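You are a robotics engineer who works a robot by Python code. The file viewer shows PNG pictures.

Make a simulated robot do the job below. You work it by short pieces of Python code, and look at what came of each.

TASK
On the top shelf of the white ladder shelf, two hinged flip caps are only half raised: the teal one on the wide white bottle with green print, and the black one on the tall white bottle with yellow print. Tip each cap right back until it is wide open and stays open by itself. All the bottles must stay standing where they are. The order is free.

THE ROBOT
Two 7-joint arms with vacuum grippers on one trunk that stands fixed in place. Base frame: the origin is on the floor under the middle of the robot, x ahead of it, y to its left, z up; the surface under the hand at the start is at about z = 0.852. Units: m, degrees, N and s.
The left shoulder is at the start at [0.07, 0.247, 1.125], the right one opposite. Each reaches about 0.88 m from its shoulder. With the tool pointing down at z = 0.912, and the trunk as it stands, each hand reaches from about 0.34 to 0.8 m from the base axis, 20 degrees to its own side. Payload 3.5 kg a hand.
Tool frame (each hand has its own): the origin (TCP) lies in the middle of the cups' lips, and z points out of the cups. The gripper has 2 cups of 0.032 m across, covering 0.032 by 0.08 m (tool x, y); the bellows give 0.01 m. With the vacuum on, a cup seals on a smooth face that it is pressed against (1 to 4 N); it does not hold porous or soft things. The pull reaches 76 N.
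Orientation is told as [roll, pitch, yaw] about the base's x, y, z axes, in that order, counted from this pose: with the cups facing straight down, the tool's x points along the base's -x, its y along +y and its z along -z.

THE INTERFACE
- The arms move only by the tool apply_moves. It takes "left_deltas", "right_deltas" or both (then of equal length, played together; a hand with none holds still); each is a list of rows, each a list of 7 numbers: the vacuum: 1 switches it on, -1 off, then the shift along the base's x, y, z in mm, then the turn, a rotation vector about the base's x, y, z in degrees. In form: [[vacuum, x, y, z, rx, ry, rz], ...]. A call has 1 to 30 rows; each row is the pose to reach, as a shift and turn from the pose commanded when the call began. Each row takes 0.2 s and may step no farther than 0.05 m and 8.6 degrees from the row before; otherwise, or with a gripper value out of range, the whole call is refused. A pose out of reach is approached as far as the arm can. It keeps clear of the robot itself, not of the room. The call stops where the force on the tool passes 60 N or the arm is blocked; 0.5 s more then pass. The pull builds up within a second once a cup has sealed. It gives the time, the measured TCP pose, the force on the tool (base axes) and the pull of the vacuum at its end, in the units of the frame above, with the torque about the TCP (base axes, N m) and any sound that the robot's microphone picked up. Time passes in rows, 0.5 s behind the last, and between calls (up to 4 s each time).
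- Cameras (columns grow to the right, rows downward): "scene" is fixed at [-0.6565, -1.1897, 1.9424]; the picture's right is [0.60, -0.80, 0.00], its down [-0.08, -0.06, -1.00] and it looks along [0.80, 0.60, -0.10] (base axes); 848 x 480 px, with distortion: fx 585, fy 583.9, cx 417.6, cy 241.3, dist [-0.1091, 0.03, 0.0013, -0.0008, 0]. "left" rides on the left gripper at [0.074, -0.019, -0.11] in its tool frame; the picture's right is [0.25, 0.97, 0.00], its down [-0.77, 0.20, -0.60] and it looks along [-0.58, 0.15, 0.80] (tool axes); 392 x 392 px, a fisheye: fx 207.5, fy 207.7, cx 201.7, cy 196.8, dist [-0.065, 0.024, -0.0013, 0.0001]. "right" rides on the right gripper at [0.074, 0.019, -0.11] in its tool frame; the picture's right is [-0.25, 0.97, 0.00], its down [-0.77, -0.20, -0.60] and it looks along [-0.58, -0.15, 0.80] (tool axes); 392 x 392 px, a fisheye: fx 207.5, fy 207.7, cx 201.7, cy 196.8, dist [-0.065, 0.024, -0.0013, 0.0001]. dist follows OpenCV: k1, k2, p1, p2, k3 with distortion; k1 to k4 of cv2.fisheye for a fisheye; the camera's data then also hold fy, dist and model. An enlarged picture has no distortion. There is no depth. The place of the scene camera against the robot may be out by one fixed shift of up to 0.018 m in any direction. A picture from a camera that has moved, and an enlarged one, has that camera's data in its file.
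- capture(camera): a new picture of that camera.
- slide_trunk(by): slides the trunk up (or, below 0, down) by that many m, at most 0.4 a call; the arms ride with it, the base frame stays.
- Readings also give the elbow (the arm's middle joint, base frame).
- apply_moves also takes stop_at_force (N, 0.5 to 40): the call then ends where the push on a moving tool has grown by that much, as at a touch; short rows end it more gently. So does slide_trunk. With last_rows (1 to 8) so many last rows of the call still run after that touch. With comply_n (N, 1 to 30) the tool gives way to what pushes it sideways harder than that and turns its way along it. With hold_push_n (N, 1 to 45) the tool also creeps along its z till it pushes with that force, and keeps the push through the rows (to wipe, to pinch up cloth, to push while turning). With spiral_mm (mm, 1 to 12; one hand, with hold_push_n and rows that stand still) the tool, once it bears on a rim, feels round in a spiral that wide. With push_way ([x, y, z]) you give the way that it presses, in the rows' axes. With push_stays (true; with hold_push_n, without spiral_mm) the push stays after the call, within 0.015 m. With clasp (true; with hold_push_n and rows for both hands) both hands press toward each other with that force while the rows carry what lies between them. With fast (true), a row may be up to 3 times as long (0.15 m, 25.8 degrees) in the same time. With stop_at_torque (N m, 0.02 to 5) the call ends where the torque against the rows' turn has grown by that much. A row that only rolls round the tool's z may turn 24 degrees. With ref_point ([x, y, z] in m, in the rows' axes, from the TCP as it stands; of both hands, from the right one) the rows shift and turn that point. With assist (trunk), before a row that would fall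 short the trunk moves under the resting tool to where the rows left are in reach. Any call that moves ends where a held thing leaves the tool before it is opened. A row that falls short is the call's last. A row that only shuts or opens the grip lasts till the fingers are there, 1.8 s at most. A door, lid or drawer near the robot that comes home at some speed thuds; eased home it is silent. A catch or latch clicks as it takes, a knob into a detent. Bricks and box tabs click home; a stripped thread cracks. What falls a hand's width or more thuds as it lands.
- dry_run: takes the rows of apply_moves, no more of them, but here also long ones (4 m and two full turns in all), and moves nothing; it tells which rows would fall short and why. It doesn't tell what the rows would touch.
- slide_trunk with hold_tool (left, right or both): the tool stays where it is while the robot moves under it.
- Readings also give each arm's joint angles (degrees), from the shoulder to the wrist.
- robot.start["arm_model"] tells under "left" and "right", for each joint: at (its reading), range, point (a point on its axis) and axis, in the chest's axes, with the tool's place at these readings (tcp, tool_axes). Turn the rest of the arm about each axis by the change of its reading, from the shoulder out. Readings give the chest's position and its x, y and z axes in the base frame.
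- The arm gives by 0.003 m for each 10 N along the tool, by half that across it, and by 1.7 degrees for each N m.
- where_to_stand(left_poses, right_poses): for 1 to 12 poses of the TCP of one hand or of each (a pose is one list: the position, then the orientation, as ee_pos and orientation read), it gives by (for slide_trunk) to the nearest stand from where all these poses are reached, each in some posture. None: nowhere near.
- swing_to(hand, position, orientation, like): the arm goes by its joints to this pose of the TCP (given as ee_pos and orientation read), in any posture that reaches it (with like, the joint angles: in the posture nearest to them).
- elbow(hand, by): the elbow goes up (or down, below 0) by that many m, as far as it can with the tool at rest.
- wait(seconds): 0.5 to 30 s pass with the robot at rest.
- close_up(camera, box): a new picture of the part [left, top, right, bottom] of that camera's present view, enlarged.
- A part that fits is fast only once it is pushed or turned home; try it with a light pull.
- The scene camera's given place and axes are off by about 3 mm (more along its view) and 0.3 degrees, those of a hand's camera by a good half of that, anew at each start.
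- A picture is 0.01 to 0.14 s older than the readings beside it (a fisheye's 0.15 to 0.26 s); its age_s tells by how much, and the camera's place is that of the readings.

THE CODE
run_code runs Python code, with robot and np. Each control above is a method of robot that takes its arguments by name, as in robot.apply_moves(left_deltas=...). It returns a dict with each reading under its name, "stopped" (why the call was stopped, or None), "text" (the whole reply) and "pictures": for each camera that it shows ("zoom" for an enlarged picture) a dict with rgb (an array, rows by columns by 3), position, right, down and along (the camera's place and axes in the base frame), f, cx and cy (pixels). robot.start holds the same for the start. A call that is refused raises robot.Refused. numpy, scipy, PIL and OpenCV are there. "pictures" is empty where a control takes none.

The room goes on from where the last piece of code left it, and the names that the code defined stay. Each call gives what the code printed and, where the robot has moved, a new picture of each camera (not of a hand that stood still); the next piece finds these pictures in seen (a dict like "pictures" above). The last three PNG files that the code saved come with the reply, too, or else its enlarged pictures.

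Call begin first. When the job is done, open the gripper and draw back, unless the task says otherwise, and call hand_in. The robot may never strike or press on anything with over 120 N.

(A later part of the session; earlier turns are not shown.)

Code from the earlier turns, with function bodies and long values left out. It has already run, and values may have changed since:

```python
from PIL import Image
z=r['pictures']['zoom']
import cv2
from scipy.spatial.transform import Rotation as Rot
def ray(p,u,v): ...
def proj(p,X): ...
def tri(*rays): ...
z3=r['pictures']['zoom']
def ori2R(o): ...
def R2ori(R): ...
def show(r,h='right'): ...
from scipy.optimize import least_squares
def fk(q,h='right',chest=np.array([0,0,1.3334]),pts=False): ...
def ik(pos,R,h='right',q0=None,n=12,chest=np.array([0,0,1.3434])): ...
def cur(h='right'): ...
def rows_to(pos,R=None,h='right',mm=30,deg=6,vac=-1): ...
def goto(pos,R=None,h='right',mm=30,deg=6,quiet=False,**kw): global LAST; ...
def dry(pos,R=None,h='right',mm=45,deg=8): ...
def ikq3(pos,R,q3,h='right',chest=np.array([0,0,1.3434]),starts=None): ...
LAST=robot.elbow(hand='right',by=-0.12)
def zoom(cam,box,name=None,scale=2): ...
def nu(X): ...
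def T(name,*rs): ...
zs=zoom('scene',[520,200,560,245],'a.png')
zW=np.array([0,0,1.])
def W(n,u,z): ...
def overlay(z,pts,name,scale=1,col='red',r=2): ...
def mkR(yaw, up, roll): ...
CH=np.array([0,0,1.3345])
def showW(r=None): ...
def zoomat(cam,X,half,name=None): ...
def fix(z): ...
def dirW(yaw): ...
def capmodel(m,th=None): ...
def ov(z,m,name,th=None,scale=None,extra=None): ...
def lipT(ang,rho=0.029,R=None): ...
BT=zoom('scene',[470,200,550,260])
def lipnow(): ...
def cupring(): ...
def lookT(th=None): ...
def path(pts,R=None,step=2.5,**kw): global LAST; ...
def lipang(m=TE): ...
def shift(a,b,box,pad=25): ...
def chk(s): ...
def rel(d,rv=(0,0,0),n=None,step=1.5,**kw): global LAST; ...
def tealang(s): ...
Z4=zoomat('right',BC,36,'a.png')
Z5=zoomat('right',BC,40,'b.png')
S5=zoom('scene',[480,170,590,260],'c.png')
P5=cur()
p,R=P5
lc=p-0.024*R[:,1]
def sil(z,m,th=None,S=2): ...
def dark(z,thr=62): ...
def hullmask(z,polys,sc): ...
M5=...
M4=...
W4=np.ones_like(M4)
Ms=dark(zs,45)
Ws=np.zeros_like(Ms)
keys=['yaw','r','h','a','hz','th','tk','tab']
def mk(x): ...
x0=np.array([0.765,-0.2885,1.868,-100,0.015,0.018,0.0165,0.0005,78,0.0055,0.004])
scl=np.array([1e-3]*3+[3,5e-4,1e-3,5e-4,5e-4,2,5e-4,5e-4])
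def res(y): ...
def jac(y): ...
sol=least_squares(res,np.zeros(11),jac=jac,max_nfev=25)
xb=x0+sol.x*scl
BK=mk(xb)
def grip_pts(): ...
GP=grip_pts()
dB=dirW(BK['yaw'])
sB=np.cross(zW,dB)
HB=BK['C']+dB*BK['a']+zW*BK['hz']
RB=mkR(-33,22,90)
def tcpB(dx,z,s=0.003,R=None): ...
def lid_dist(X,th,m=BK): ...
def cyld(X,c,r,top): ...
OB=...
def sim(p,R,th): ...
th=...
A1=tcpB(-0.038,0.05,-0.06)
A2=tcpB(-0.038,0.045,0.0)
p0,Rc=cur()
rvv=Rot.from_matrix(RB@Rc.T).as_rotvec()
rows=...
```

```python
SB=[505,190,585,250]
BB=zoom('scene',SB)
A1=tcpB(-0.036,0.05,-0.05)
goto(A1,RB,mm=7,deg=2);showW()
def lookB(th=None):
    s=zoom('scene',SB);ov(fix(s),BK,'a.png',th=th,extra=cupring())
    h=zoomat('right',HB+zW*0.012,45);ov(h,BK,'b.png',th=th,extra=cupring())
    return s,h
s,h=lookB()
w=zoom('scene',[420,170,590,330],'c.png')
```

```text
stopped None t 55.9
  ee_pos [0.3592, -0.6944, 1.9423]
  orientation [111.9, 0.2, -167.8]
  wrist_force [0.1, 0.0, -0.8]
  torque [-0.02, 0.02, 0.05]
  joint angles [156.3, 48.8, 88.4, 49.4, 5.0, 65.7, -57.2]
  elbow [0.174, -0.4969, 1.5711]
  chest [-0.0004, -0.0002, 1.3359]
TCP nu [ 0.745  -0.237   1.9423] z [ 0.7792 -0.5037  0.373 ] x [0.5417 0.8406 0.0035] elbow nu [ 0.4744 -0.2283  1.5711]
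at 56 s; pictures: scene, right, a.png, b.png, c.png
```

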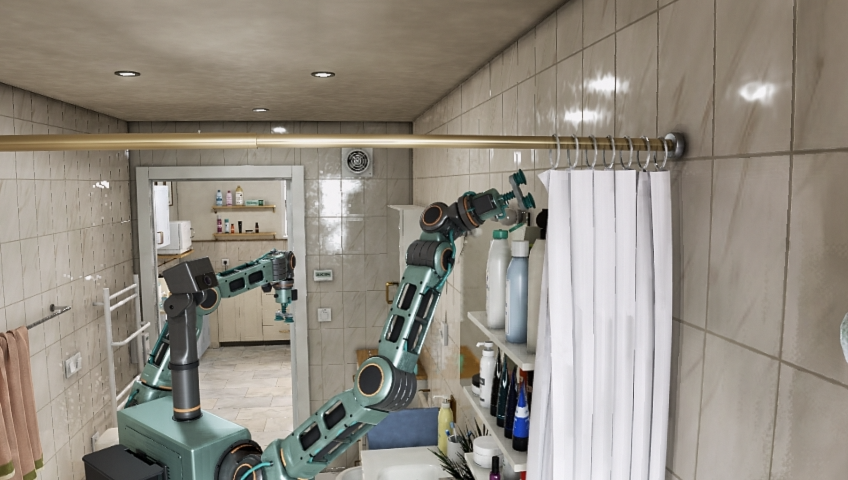

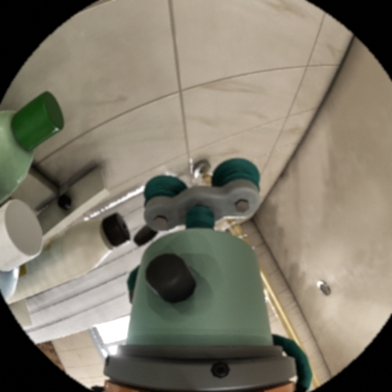

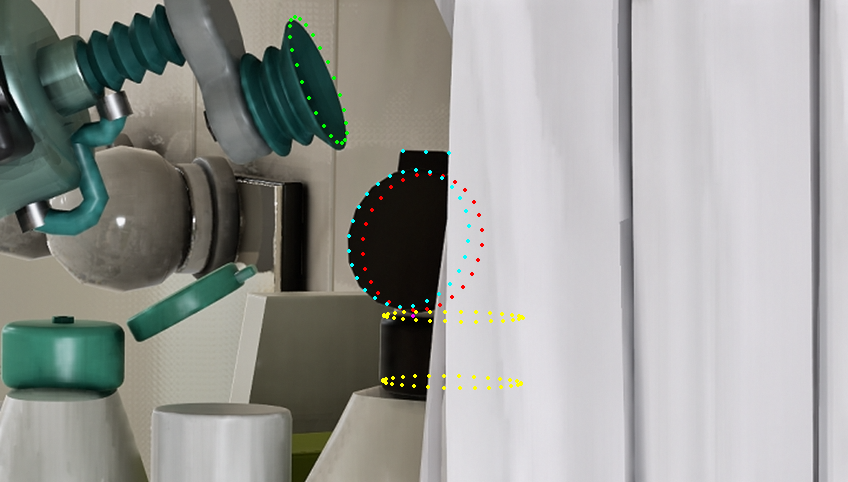

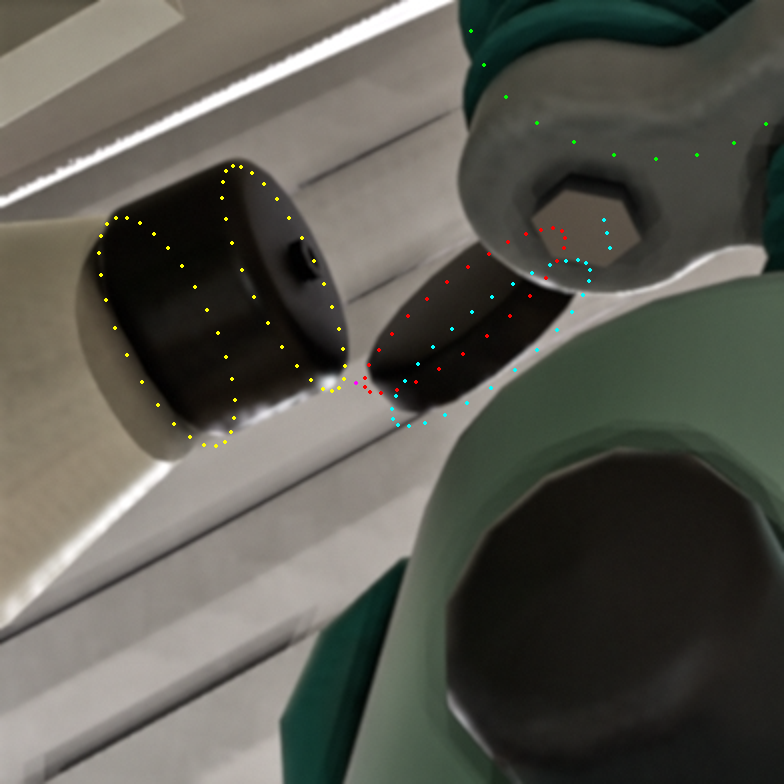

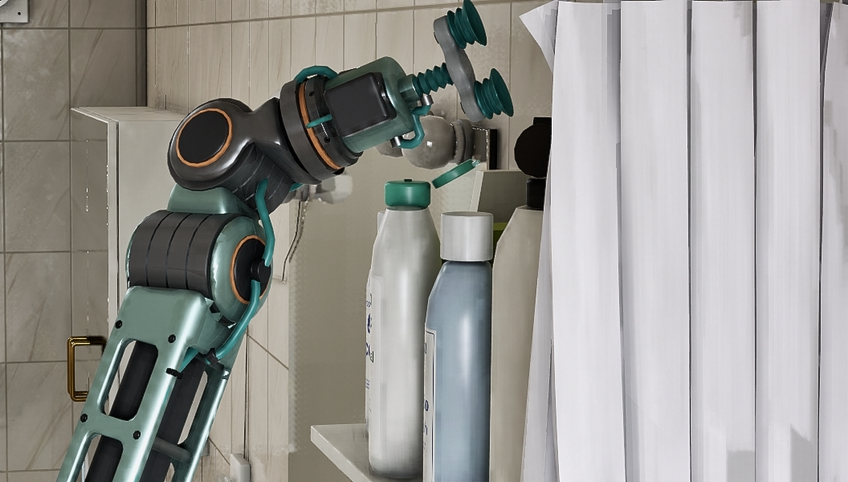

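```python
path([tcpB(-0.037,0.046,-0.001),tcpB(-0.035,0.033,-0.001)],step=4,stop_at_force=4)
def cupB():
    p,R=cur();v=p-0.024*R[:,1]-HB;print('cup dx,z,s',np.round([v@dB,v[2],v@sB],4))
cupB()
s,h=lookB();print(shift(BB,s,(320,340,420,440)))
w=zoom('scene',[420,170,590,330],'c.png')
```

```text
stopped None t 60.4
  ee_pos [0.3494, -0.7448, 1.9241]
  orientation [111.9, 0.2, -167.8]
  wrist_force [-0.8, -1.1, -0.1]
  torque [0.01, -0.02, -0.01]
  joint angles [156.9, 52.1, 87.1, 46.8, 4.9, 59.7, -56.7]
  elbow [0.1677, -0.5085, 1.5575]
  chest [-0.0005, -0.0003, 1.3359]
target [ 0.7732 -0.2785  1.9239]
TCP nu [ 0.7737 -0.2796  1.9241] z [ 0.7792 -0.5037  0.373 ] x [0.5417 0.8406 0.0035] elbow nu [ 0.4781 -0.241   1.5575]
[]
cup dx,z,s [-0.0349  0.0332  0.0001]
(0, 0, 0.98)
at 60 s; pictures: scene, right, a.png, b.png, c.png
```

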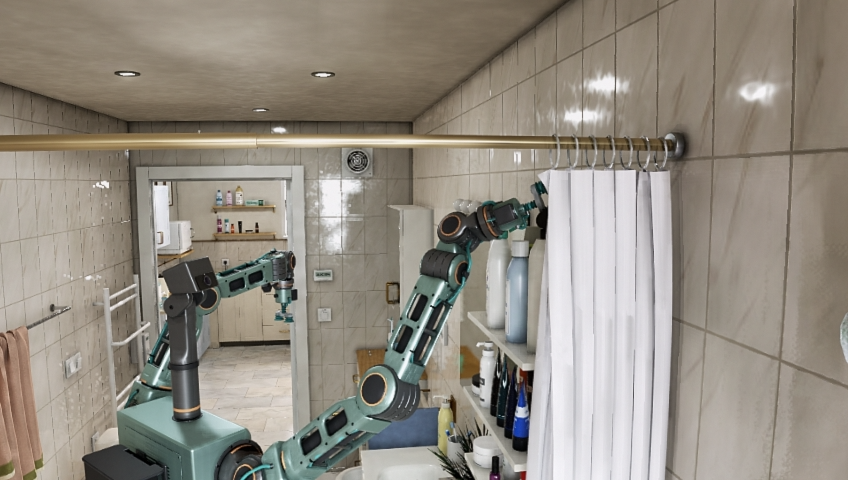

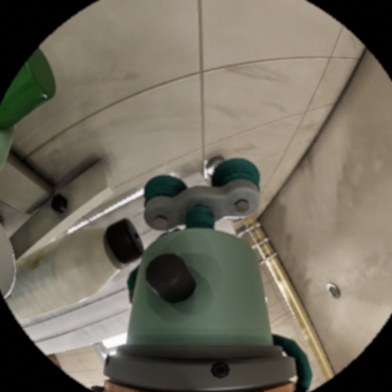

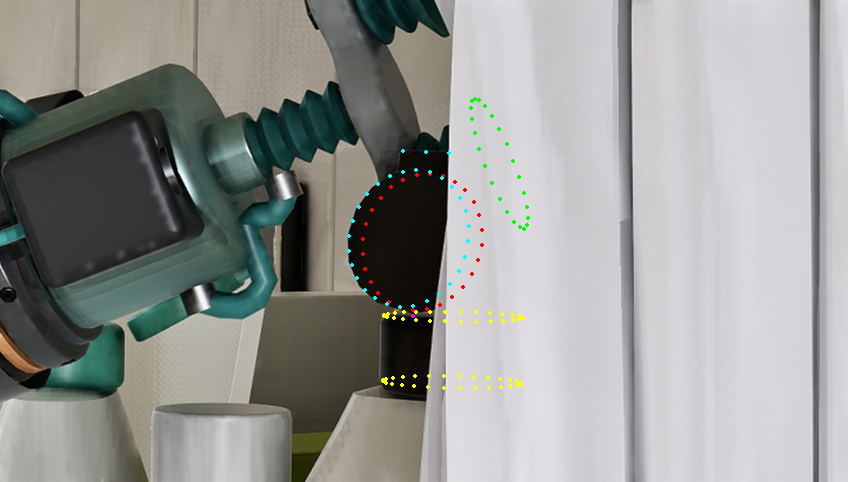

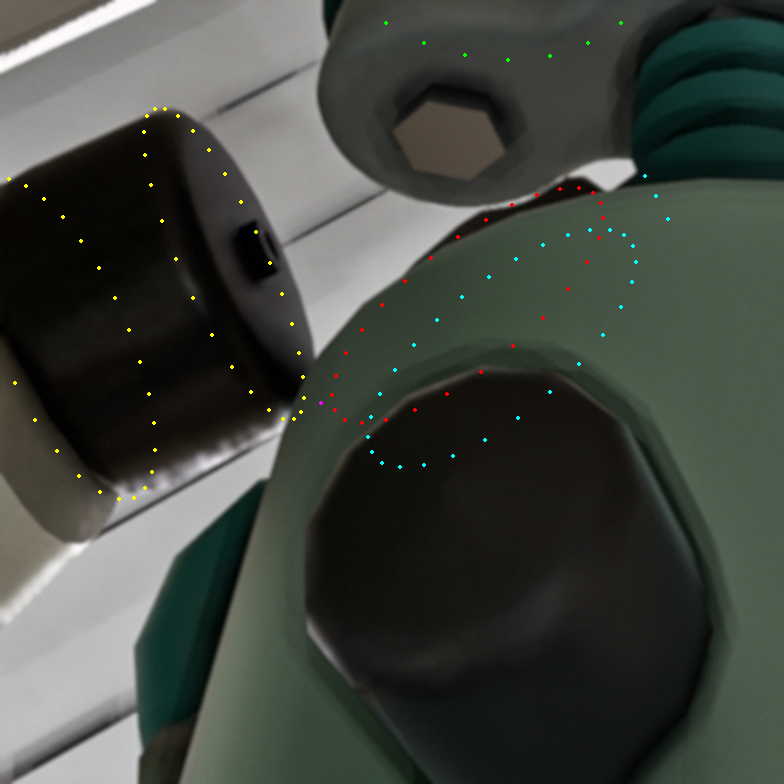

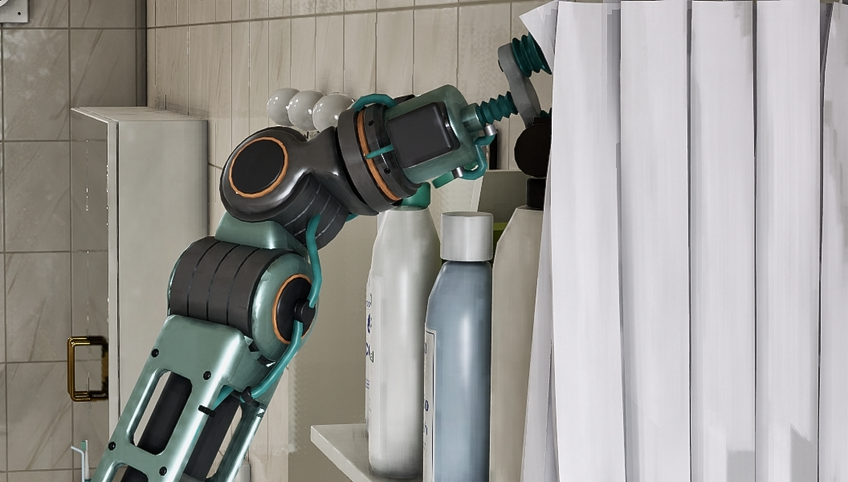

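```python
def blackang(s):
    a=s['rgb'].astype(int);M=((a.mean(2)<42)&(a[...,1]-a[...,0]<6)).astype(float);Wt=np.zeros_like(M);Wt[120:345,262:440]=1
    f=fix(s);c=[(float((((sil(f,BK,t)-M)*Wt)**2).sum()),t) for t in np.arange(74,182,2.)];t0=min(c)[1]
    c=[(float((((sil(f,BK,t)-M)*Wt)**2).sum()),t) for t in np.arange(t0-2,t0+2.1,.5)]
    return min(c)[1],round(min(c)[0])
def stepB(d,n):
    global s
    rel(d,n=n,stop_at_force=3);cupB()
    s=zoom('scene',SB);sh=shift(BB,s,(325,365,415,450));an=blackang(s);print('  shift',sh,'angle',an)
    return sh,an
print(blackang(s))
for d,n in [(dB*0.010-zW*0.002,6),(dB*0.004,4),(dB*0.004,4),(dB*0.004,4)]:
    sh,an=stepB(d,n)
    if LAST['stopped'] or abs(sh[0])+abs(sh[1])>=1:break
s,h=lookB(an[0])
```

```text
(np.float64(81.0), 3358)
stop None F [0.2, 0.8, -0.1] T [-0.02, -0.04, 0.01] TCP [ 0.7646 -0.285   1.9227] q [157.9, 53.6, 87.4, 49.9, 5.8, 61.2, -57.0] []
cup dx,z,s [-0.0243  0.0318 -0.0011]
  shift (0, 0, 0.98) angle (np.float64(82.0), 3872)
stop None F [0.3, 0.4, 0.6] T [-0.03, 0.0, 0.0] TCP [ 0.7617 -0.2878  1.9242] q [158.3, 54.0, 87.5, 50.5, 6.2, 61.5, -57.2] []
cup dx,z,s [-0.0203  0.0333 -0.0006]
  shift (0, 0, 0.98) angle (np.float64(89.5), 3887)
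stop None F [0.2, -0.3, -0.3] T [0.02, 0.0, -0.02] TCP [ 0.7574 -0.2889  1.9233] q [157.3, 54.7, 89.7, 51.9, 4.5, 62.2, -59.9] []
cup dx,z,s [-0.0163  0.0324 -0.0024]
  shift (0, 0, 0.98) angle (np.float64(95.5), 3826)
stop None F [-0.6, 0.7, 0.3] T [0.01, -0.03, -0.01] TCP [ 0.7543 -0.2918  1.9226] q [157.7, 55.2, 89.8, 52.8, 4.9, 62.7, -60.0] []
cup dx,z,s [-0.0121  0.0317 -0.0019]
  shift (0, 0, 0.98) angle (np.float64(106.0), 3919)
at 66 s; pictures: scene, right, a.png, b.png
```

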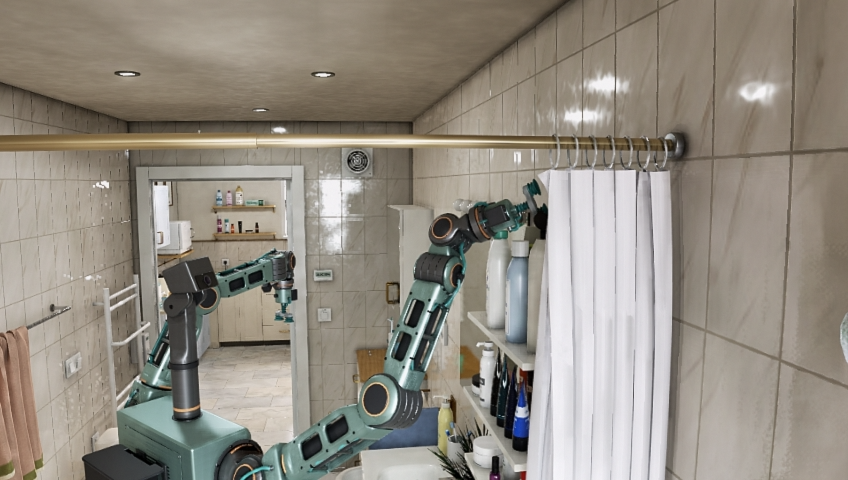

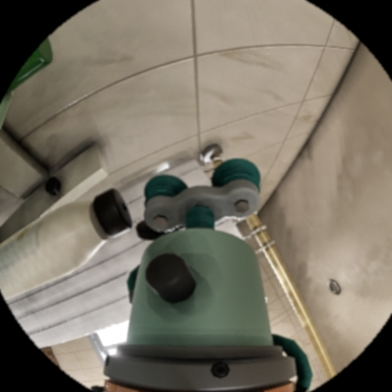

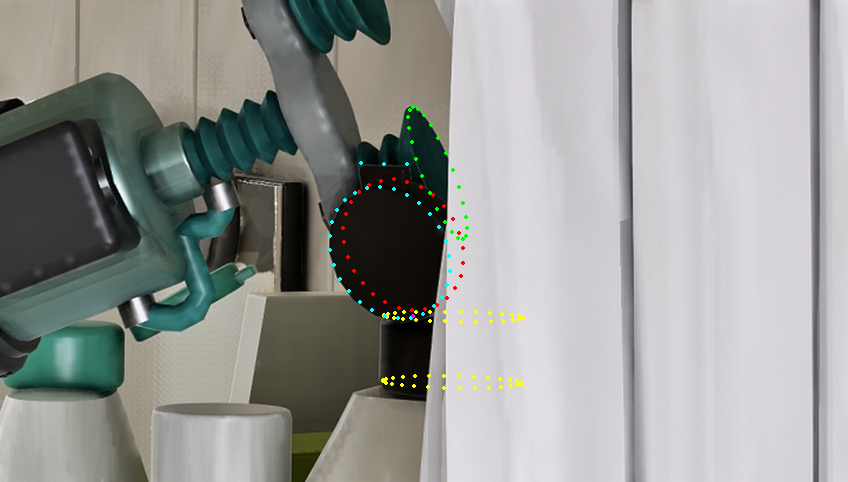

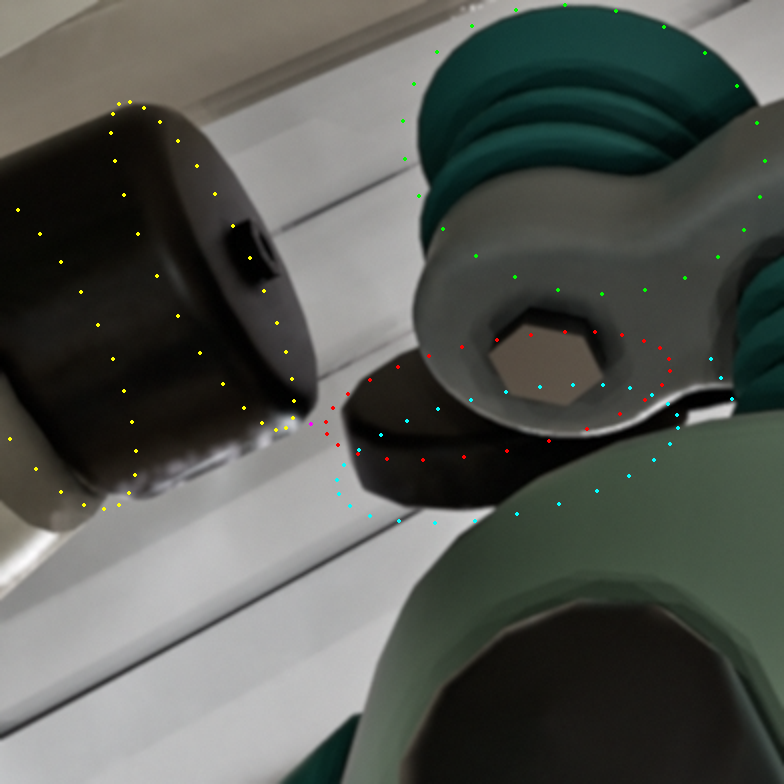

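```python
for i in range(7):
    sh,an=stepB(dB*0.003-zW*0.0004,3)
    if LAST['stopped'] or abs(sh[0])+abs(sh[1])>=1 or an[0]>=134:break
s,h=lookB(an[0])
```

```text
stop None F [0.7, 0.5, 0.3] T [0.0, 0.0, 0.0] TCP [ 0.7521 -0.2933  1.9219] q [157.9, 55.6, 89.9, 53.6, 5.1, 63.1, -60.1] []
cup dx,z,s [-0.0093  0.031  -0.002 ]
  shift (0, 0, 0.98) angle (np.float64(117.5), 3912)
stop None F [1.0, 0.6, 0.0] T [0.01, -0.05, 0.0] TCP [ 0.7485 -0.2951  1.9224] q [158.3, 56.0, 90.0, 54.5, 5.4, 63.6, -60.2] []
cup dx,z,s [-0.0054  0.0315 -0.0028]
  shift (0, 0, 0.99) angle (np.float64(131.0), 3801)
stop None F [-0.5, 0.5, 0.5] T [-0.04, 0.04, 0.02] TCP [ 0.7467 -0.297   1.92  ] q [158.4, 56.3, 90.1, 54.7, 5.6, 63.6, -60.2] []
cup dx,z,s [-0.0028  0.0291 -0.0023]
  shift (0, 0, 0.99) angle (np.float64(137.5), 3556)
at 69 s; pictures: scene, right, a.png, b.png
```

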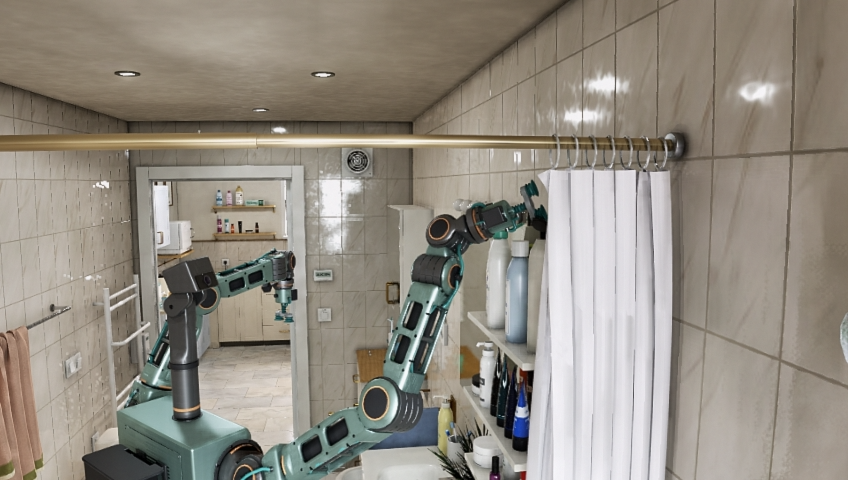

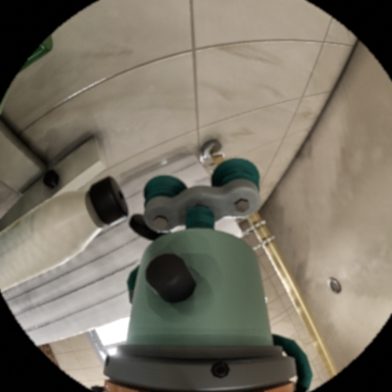

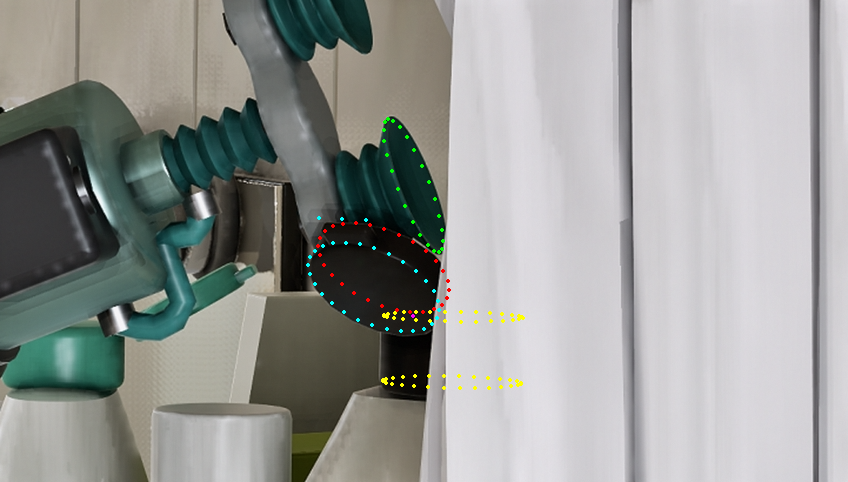

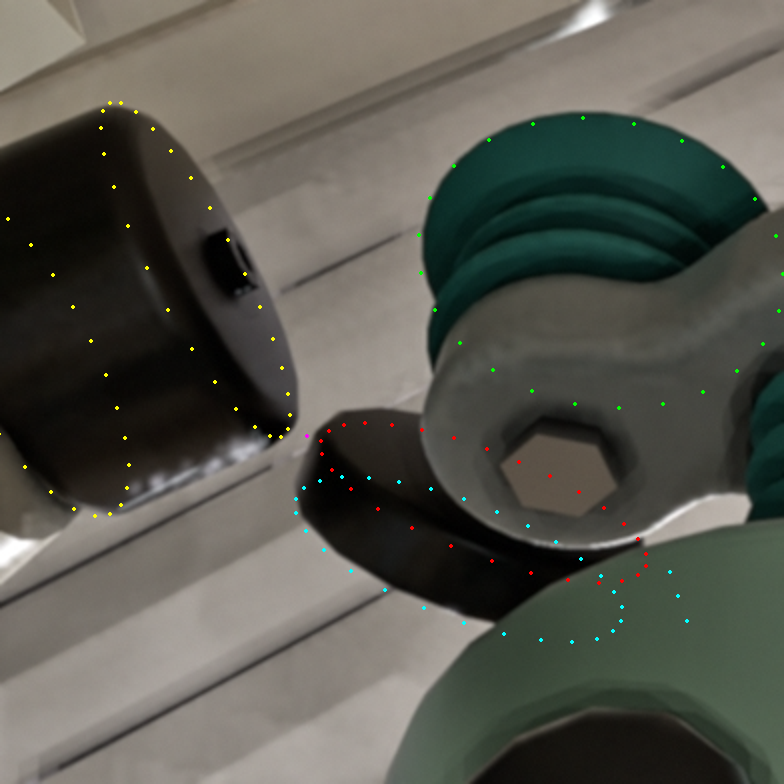

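```python
def lowedge(s):
    g=s['rgb'].astype(float).mean(2);out=[]
    for x in (330,345,360):
        col=g[270:365,x-2:x+3].mean(1);idx=np.nonzero(col<52)[0];out.append(int(idx.max()+270) if len(idx) else None)
    return out
frames=[s];print(lowedge(s));hist=[an[0]]
for i in range(6):
    sh,an=stepB(dB*0.0011-zW*0.0004,2);frames.append(s);print('   edge',lowedge(s));hist.append(an[0])
    if LAST['stopped'] or abs(sh[0])+abs(sh[1])>=1 or (len(hist)>2 and hist[-1]-hist[-3]<1):break
def montage(fr,name):
    t=[np.clip((f['rgb'][150:420,270:470]/255.)**0.6*255,0,255).astype(np.uint8) for f in fr]
    while len(t)%4:t.append(np.zeros_like(t[0]))
    im=np.vstack([np.hstack(t[i:i+4]) for i in range(0,len(t),4)]);Image.fromarray(im).resize((int(im.shape[1]*1.5),int(im.shape[0]*1.5))).save(name)
s,h=lookB(an[0]);montage(frames,'c.png')
```

```text
[304, 315, 323]
stop None F [-0.1, -1.1, -0.6] T [-0.01, 0.03, -0.01] TCP [ 0.7454 -0.2988  1.9211] q [158.5, 56.5, 90.1, 55.2, 5.7, 63.8, -60.3] []
cup dx,z,s [-0.0007  0.0302 -0.0016]
  shift (0, 0, 0.99) angle (np.float64(140.5), 3312)
   edge [307, 317, 325]
stop None F [0.8, 0.5, 0.1] T [0.0, 0.02, -0.02] TCP [ 0.7461 -0.2992  1.9203] q [158.6, 56.6, 90.1, 55.4, 5.8, 63.9, -60.3] []
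cup dx,z,s [-0.001   0.0294 -0.0009]
  shift (0, 0, 0.99) angle (np.float64(143.0), 3361)
   edge [310, 319, 326]
stop None F [0.2, -0.6, 0.6] T [0.01, 0.01, 0.01] TCP [ 0.7458 -0.2992  1.9198] q [158.6, 56.7, 90.1, 55.6, 5.9, 64.0, -60.3] []
cup dx,z,s [-0.0008  0.0289 -0.0011]
  shift (0, 0, 0.99) angle (np.float64(144.0), 3550)
   edge [311, 320, 327]
stop None F [0.1, 0.7, 0.1] T [-0.01, 0.01, 0.01] TCP [ 0.7439 -0.299   1.919 ] q [158.7, 57.0, 90.2, 56.2, 6.0, 64.3, -60.3] []
cup dx,z,s [ 0.0006  0.0281 -0.0023]
  shift (0, 0, 0.99) angle (np.float64(147.0), 3918)
   edge [313, 322, 329]
stop None F [1.3, 0.9, 0.5] T [0.02, 0.0, -0.02] TCP [ 0.7432 -0.3007  1.9198] q [158.9, 57.2, 90.2, 56.3, 6.1, 64.3, -60.3] []
cup dx,z,s [ 0.0022  0.0289 -0.0014]
  shift (-1, 0, 0.99) angle (np.float64(149.0), 3724)
   edge [307, 324, 330]
at 73 s; pictures: scene, right, a.png, b.png, c.png
```

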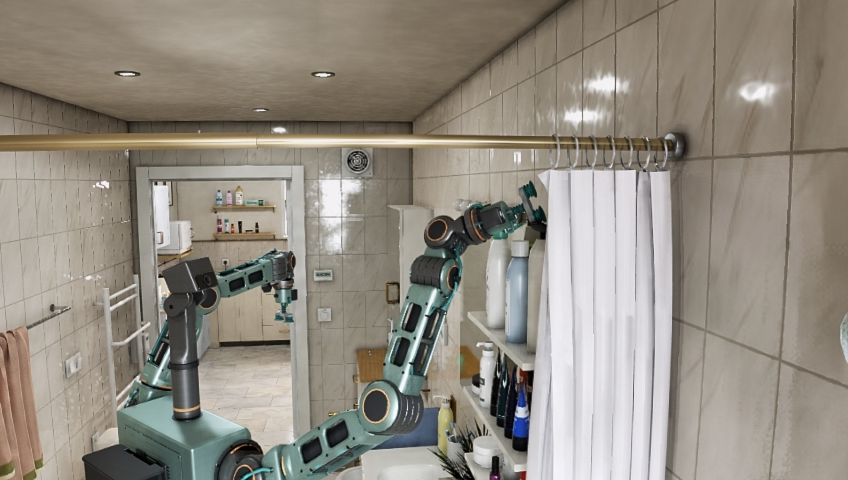

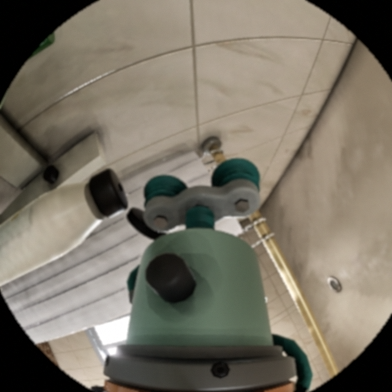

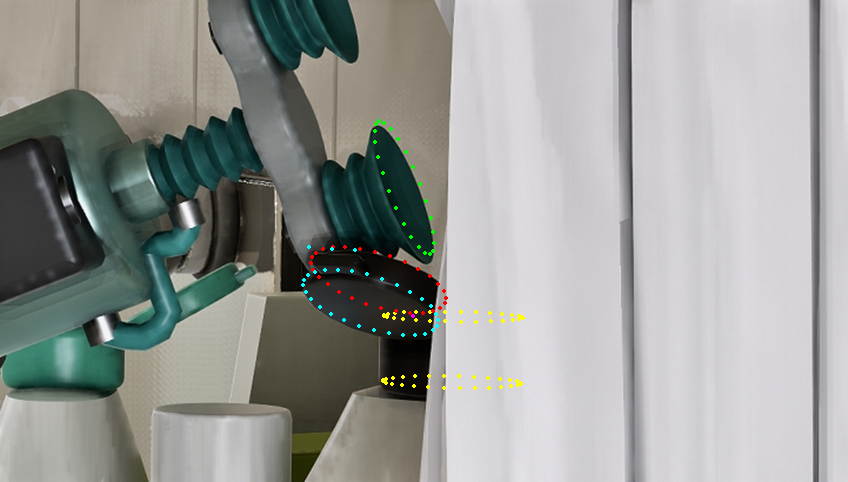

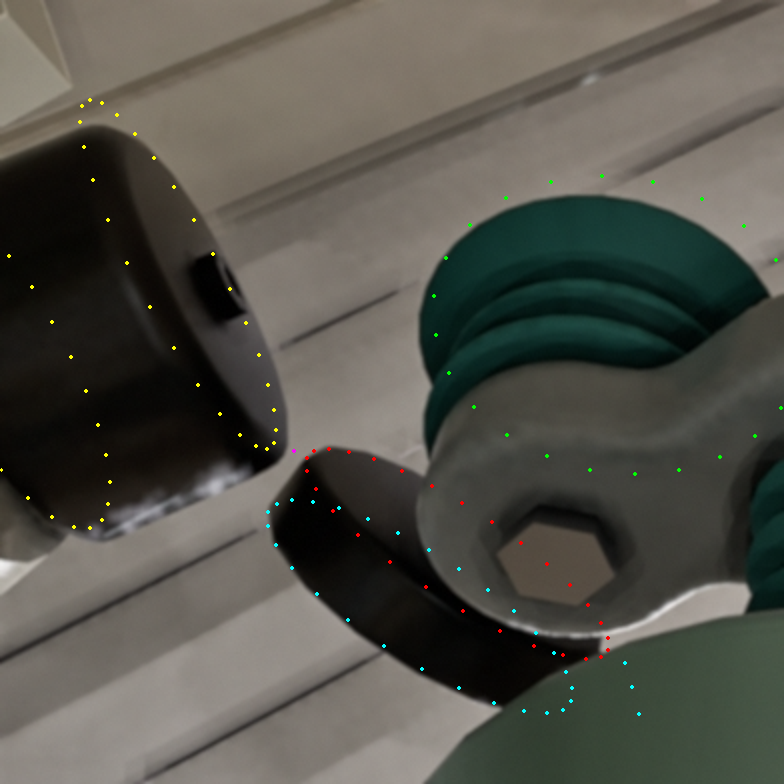

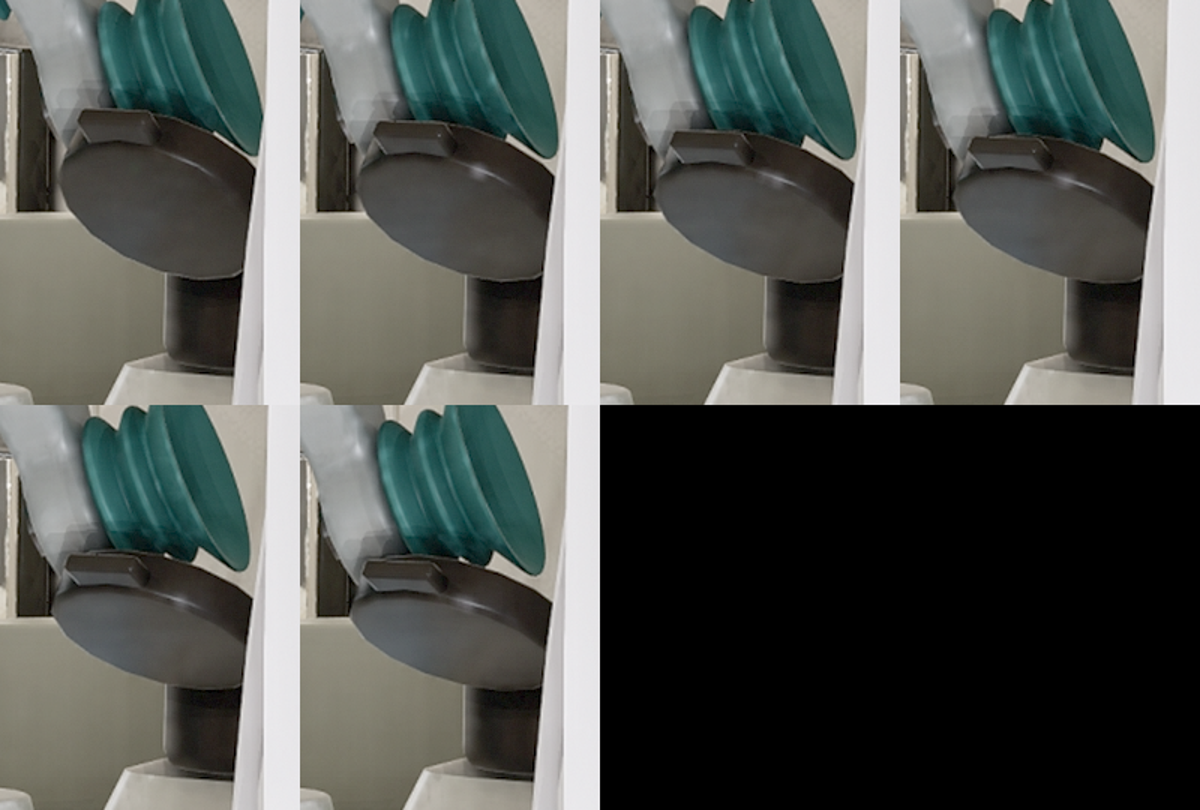

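```python
frames=[s]
for i in range(3):
    sh,an=stepB(dB*0.0005-zW*0.0003,2);frames.append(s);print('   edge',lowedge(s))
    if LAST['stopped'] or abs(sh[0])+abs(sh[1])>=2:break
if abs(sh[0])+abs(sh[1])>=2:
    rel(-dB*0.003+zW*0.004,n=12)
    s=zoom('scene',SB);print('after easing',shift(BB,s,(325,365,415,450)),blackang(s),lowedge(s));frames.append(s)
s,h=lookB(150);montage(frames,'c.png')
```

```text
stop None F [-0.7, -0.5, 2.7] T [0.03, 0.01, 0.01] TCP [ 0.7412 -0.3012  1.9188] q [158.9, 57.5, 90.3, 56.8, 6.2, 64.5, -60.4] []
cup dx,z,s [ 0.0041  0.0279 -0.0022]
  shift (-1, 0, 0.99) angle (np.float64(149.5), 3787)
   edge [305, 324, 330]
stop None F [0.2, 0.2, 2.0] T [0.05, 0.02, 0.02] TCP [ 0.7412 -0.3018  1.919 ] q [159.0, 57.4, 90.3, 56.7, 6.3, 64.5, -60.4] []
cup dx,z,s [ 0.0045  0.0281 -0.0018]
  shift (-2, 0, 0.99) angle (np.float64(149.5), 3787)
   edge [305, 325, 331]
stop None F [-0.4, 0.0, 0.3] T [-0.04, -0.01, 0.0] TCP [ 0.7459 -0.3009  1.9218] q [158.9, 56.4, 90.1, 54.9, 6.0, 63.7, -60.3] []
after easing (-1, 0, 0.99) (np.float64(149.0), 4289) [307, 323, 330]
at 77 s; pictures: scene, a.png, b.png, c.png
```

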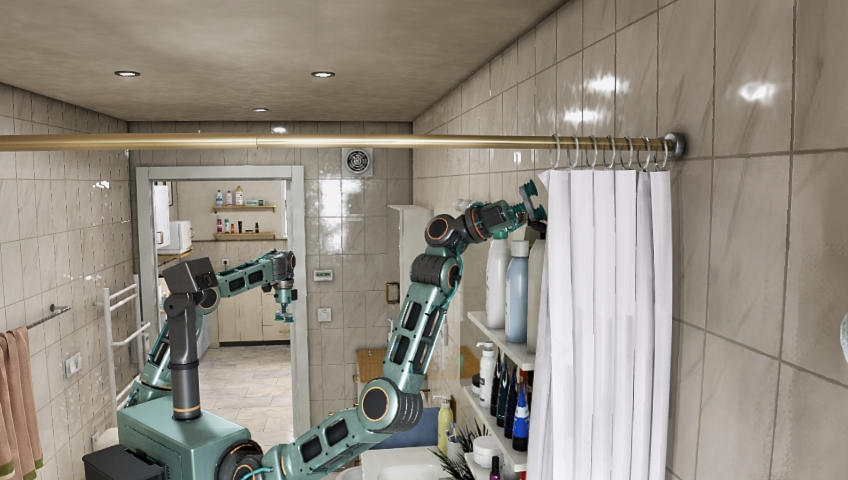

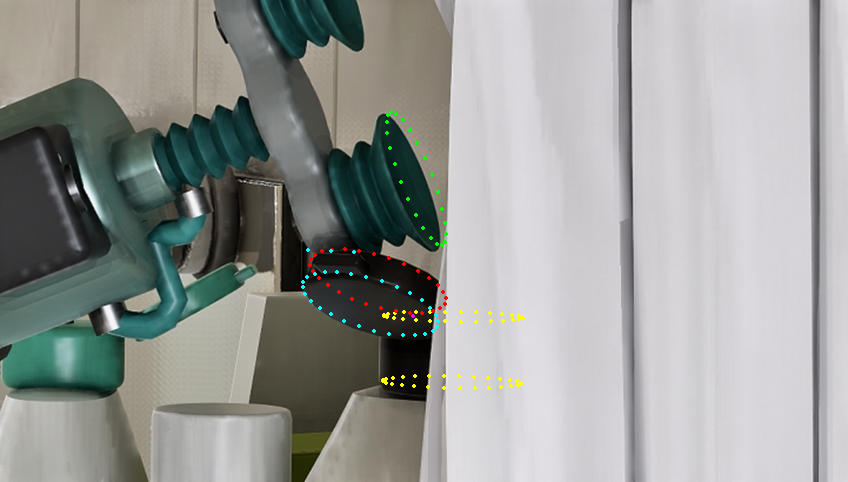

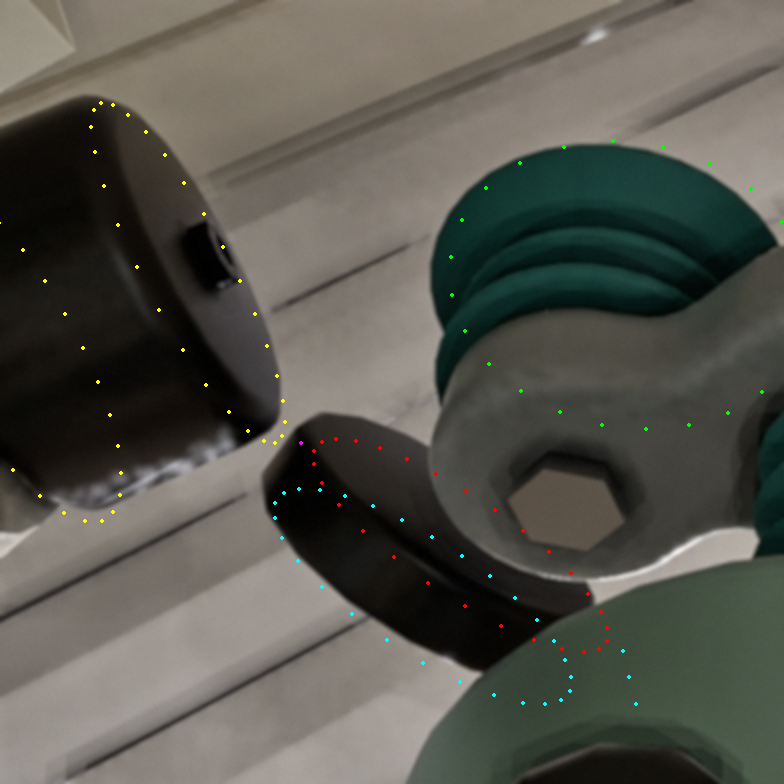

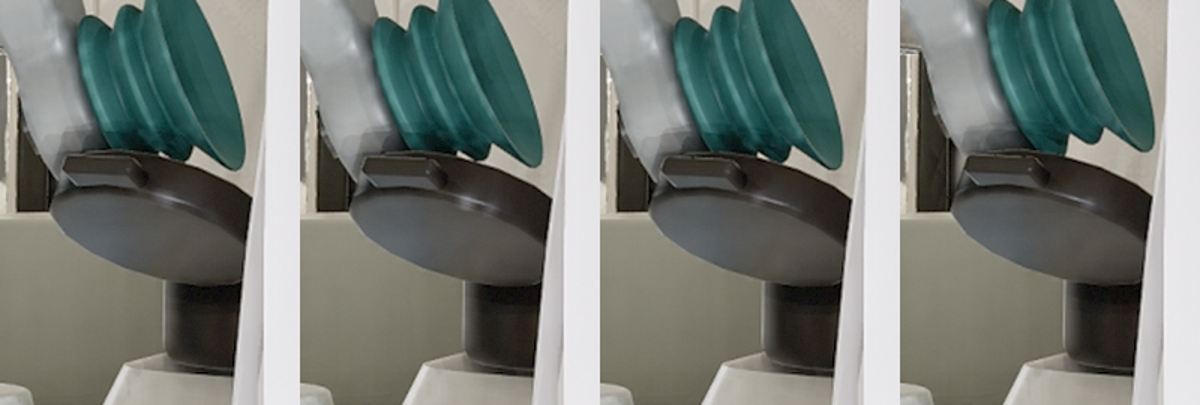

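```python
p,R=cur()
B1=p+zW*0.022-dB*0.002;B2=B1-dirW(-30)*0.05;B3=W(0.66,-0.22,1.93)
for a,b in ((p,B1),(B1,B2),(B2,B3)):
    for f in (0.25,.5,.75,1):print(sim(a+(b-a)*f,R,149.5))
rel(B1-p,n=8);rel(B2-B1,n=8)
Rt=mkR(-20,27,90);dry(B3,Rt,mm=10,deg=3)
goto(B3,Rt,mm=10,deg=3);showW()
s=zoom('scene',SB,'a.png');print(shift(BB,s,(325,365,415,450)),blackang(s),lowedge(s))
h=zoomat('right',HB+zW*0.005,33);ov(h,BK,'b.png',th=150)
```

```text
(149.5, None, {'cup': 13.4, 'bar': 9.1}, [(17.2, 'cup', 'cap'), (17.9, 'bar', 'cap'), (33.0, 'bar', 'sh')])
(149.5, None, {'cup': 18.4, 'bar': 14.1}, [(22.6, 'cup', 'cap'), (22.7, 'bar', 'cap'), (37.0, 'hose', 'cap')])
(149.5, None, {'bar': 19.1}, [(27.5, 'bar', 'cap'), (28.0, 'cup', 'cap'), (38.4, 'hose', 'cap')])
(149.5, None, {}, [(32.4, 'bar', 'cap'), (33.4, 'cup', 'cap'), (40.4, 'hose', 'cap')])
(149.5, None, {}, [(35.6, 'cup', 'cap'), (37.1, 'bar', 'cap'), (51.3, 'bar', 'sh')])
(149.5, None, {}, [(37.5, 'cup', 'cap'), (43.2, 'bar', 'cap'), (54.6, 'cup', 'sh')])
(149.5, None, {}, [(42.5, 'cup', 'cap'), (51.5, 'bar', 'cap'), (56.6, 'cup', 'sh')])
(149.5, None, {}, [(50.0, 'cup', 'cap'), (60.6, 'cup', 'sh'), (61.3, 'bar', 'cap')])
(149.5, None, {}, [(59.7, 'cup', 'cap'), (65.8, 'cup', 'sh'), (73.2, 'bar', 'cap')])
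(149.5, None, {}, [(72.3, 'cup', 'cap'), (74.6, 'cup', 'sh'), (79.9, 'cam', 'teal')])
(149.5, None, {}, [(81.5, 'cam', 'tealb'), (84.6, 'cam', 'teal'), (84.8, 'cup', 'blue')])
(149.5, None, {}, [(83.2, 'cam', 'tealb'), (83.8, 'cup', 'blue'), (90.3, 'bar', 'blue')])
stop None F [0.5, 0.2, 0.2] T [-0.01, 0.01, -0.06] TCP [ 0.7459 -0.2975  1.9434] q [159.6, 51.5, 89.9, 46.7, 6.1, 60.3, -60.8] []
stop None F [0.4, -0.5, 0.3] T [0.03, 0.04, 0.01] TCP [ 0.7024 -0.2734  1.9443] q [160.5, 53.3, 91.3, 58.1, 9.0, 69.9, -59.9] []
every row is in reach
stopped None t 83.2
  ee_pos [0.311, -0.6229, 1.9325]
  orientation [117.0, -0.2, -155.1]
  wrist_force [0.1, 0.3, 0.8]
  torque [-0.01, 0.06, 0.01]
  joint angles [149.6, 57.4, 114.1, 75.2, 22.5, 73.4, -54.5]
  elbow [0.1699, -0.5313, 1.5271]
  chest [0.0011, 0.0002, 1.3352]
TCP nu [ 0.6604 -0.2205  1.9325] z [ 0.8373 -0.3047  0.454 ] x [ 0.3437  0.9391 -0.0035] elbow nu [ 0.4958 -0.2555  1.5271]
(-1, 0, 0.99) (np.float64(149.5), 5307) [308, 323, 330]
at 83 s; pictures: scene, right, a.png, b.png
```

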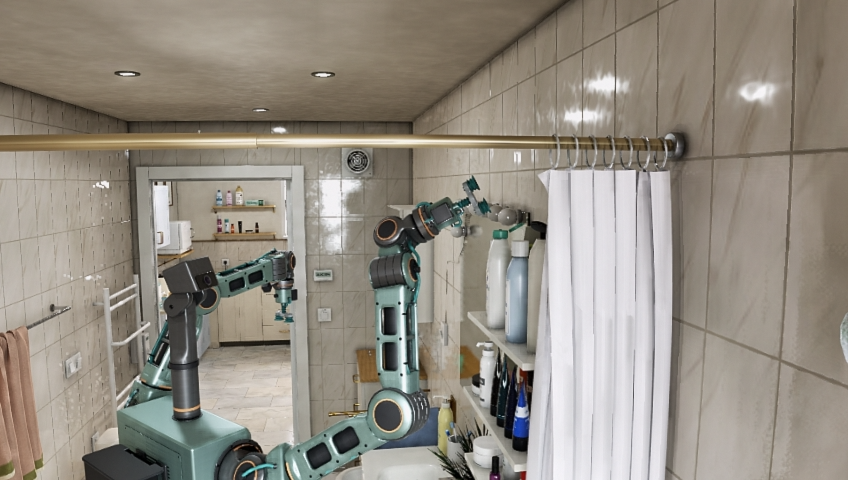

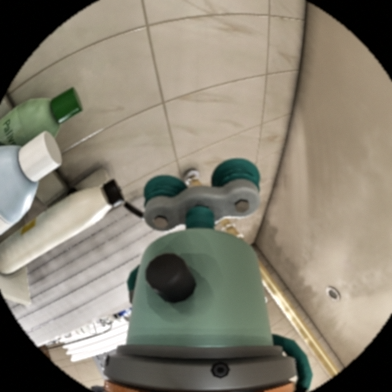

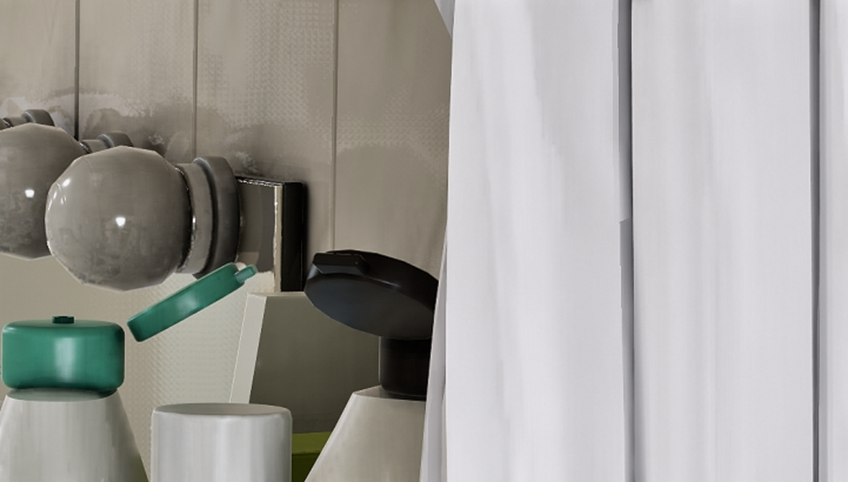

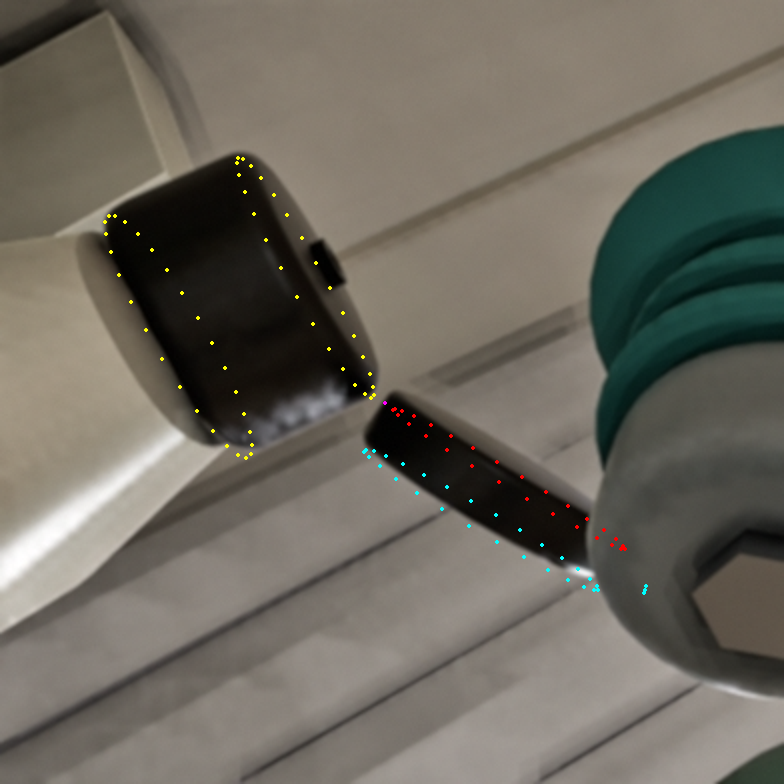

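```python
tgt=W(0.56,-0.06,1.90);Rt=mkR(0,42,90)
t=robot.dry_run(right_deltas=rows_to(tgt,Rt,mm=15,deg=3))['text'];print(t)
if t.startswith('every row'):
    goto(tgt,Rt,mm=15,deg=3);showW()
LAST=robot.wait(seconds=8)
s=zoom('scene',SB);print('black',shift(BB,s,(325,365,415,450)),blackang(s))
s=zoom('scene',[470,200,550,260],'a.png');print('teal',shift(BT,s,(310,255,400,350)),tealang(s),'blue',shift(BT,s,(425,310,580,450)))
w=zoom('scene',[450,190,590,370])
w2=zoom('scene',[380,280,600,480])
Image.fromarray(np.hstack([z['rgb'][:,250:560],w['rgb'][:,250:560],z3['rgb'][:,330:560],w2['rgb'][:,330:560]])).save('b.png')
print(LAST['right_pull'],LAST['left_pull'])
```

```text
every row is in reach
stopped None t 86.2
  ee_pos [0.3549, -0.4364, 1.8971]
  orientation [132.0, 0.2, -134.8]
  wrist_force [0.6, -0.2, -0.8]
  torque [-0.01, -0.01, -0.02]
  joint angles [130.3, 53.5, 133.5, 101.6, 32.8, 77.2, -35.5]
  elbow [0.231, -0.5195, 1.5036]
  chest [0.0009, 0.0001, 1.3352]
TCP nu [ 0.5595 -0.0576  1.8971] z [0.7431 0.0003 0.6691] x [-0.0035  1.      0.0035] elbow nu [ 0.5307 -0.204   1.5036]
black (-1, 0, 0.99) (np.float64(149.5), 5618)
teal (0, 0, 1.0) (156.7, 497) blue (0, 0, 1.0)
0.1 0.0
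at 94 s; pictures: scene, right, a.png, b.png
```

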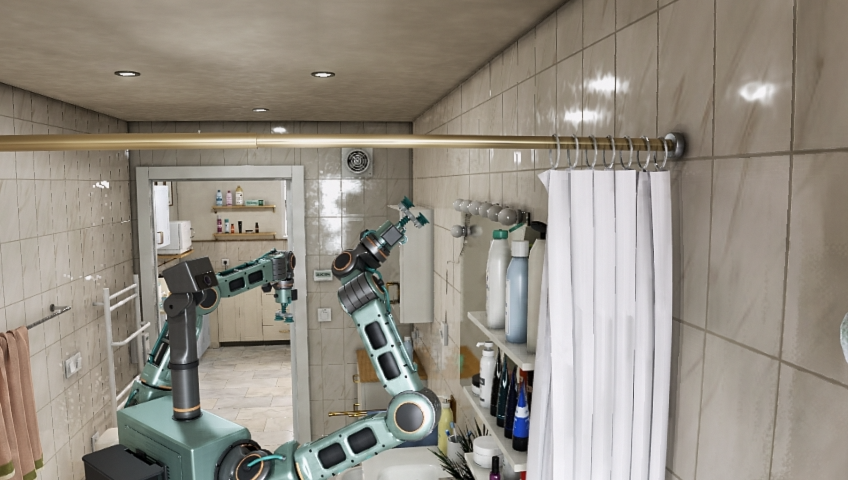

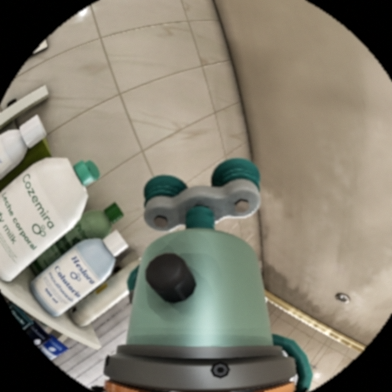

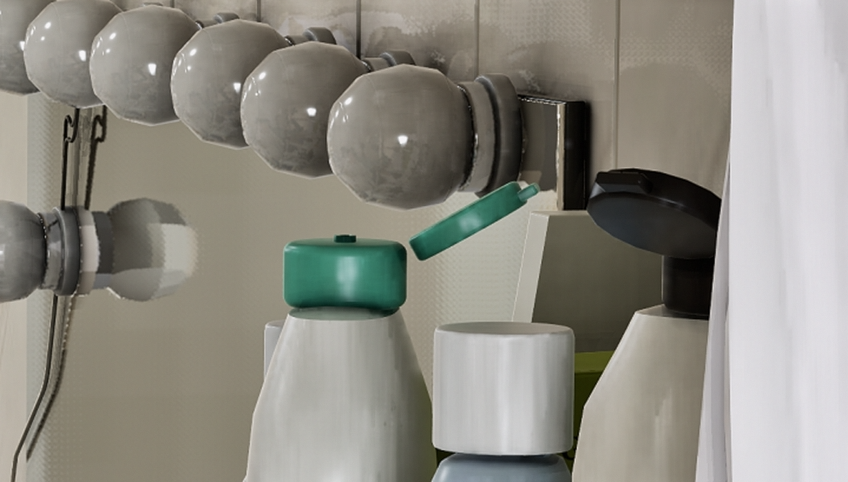

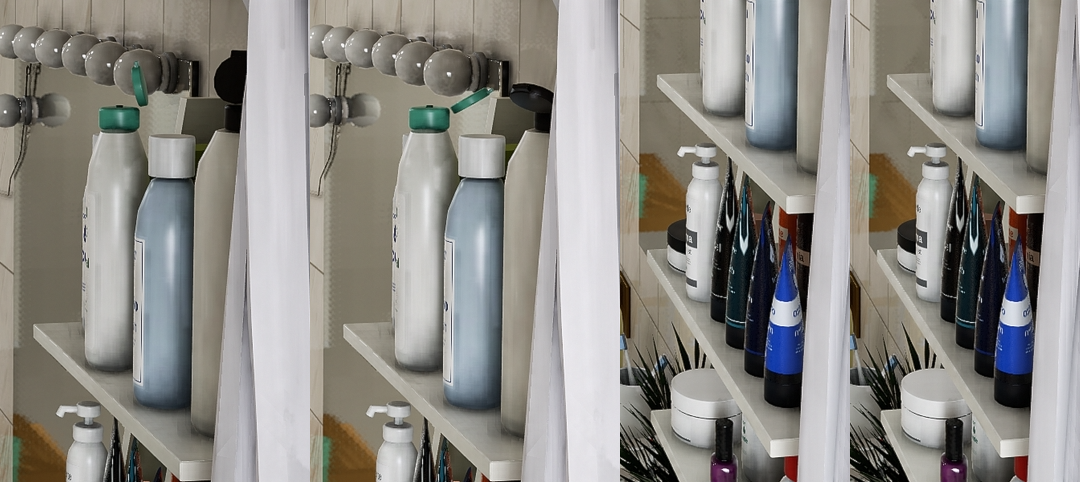

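Request:
hand_in()

```text
Handed in.
```

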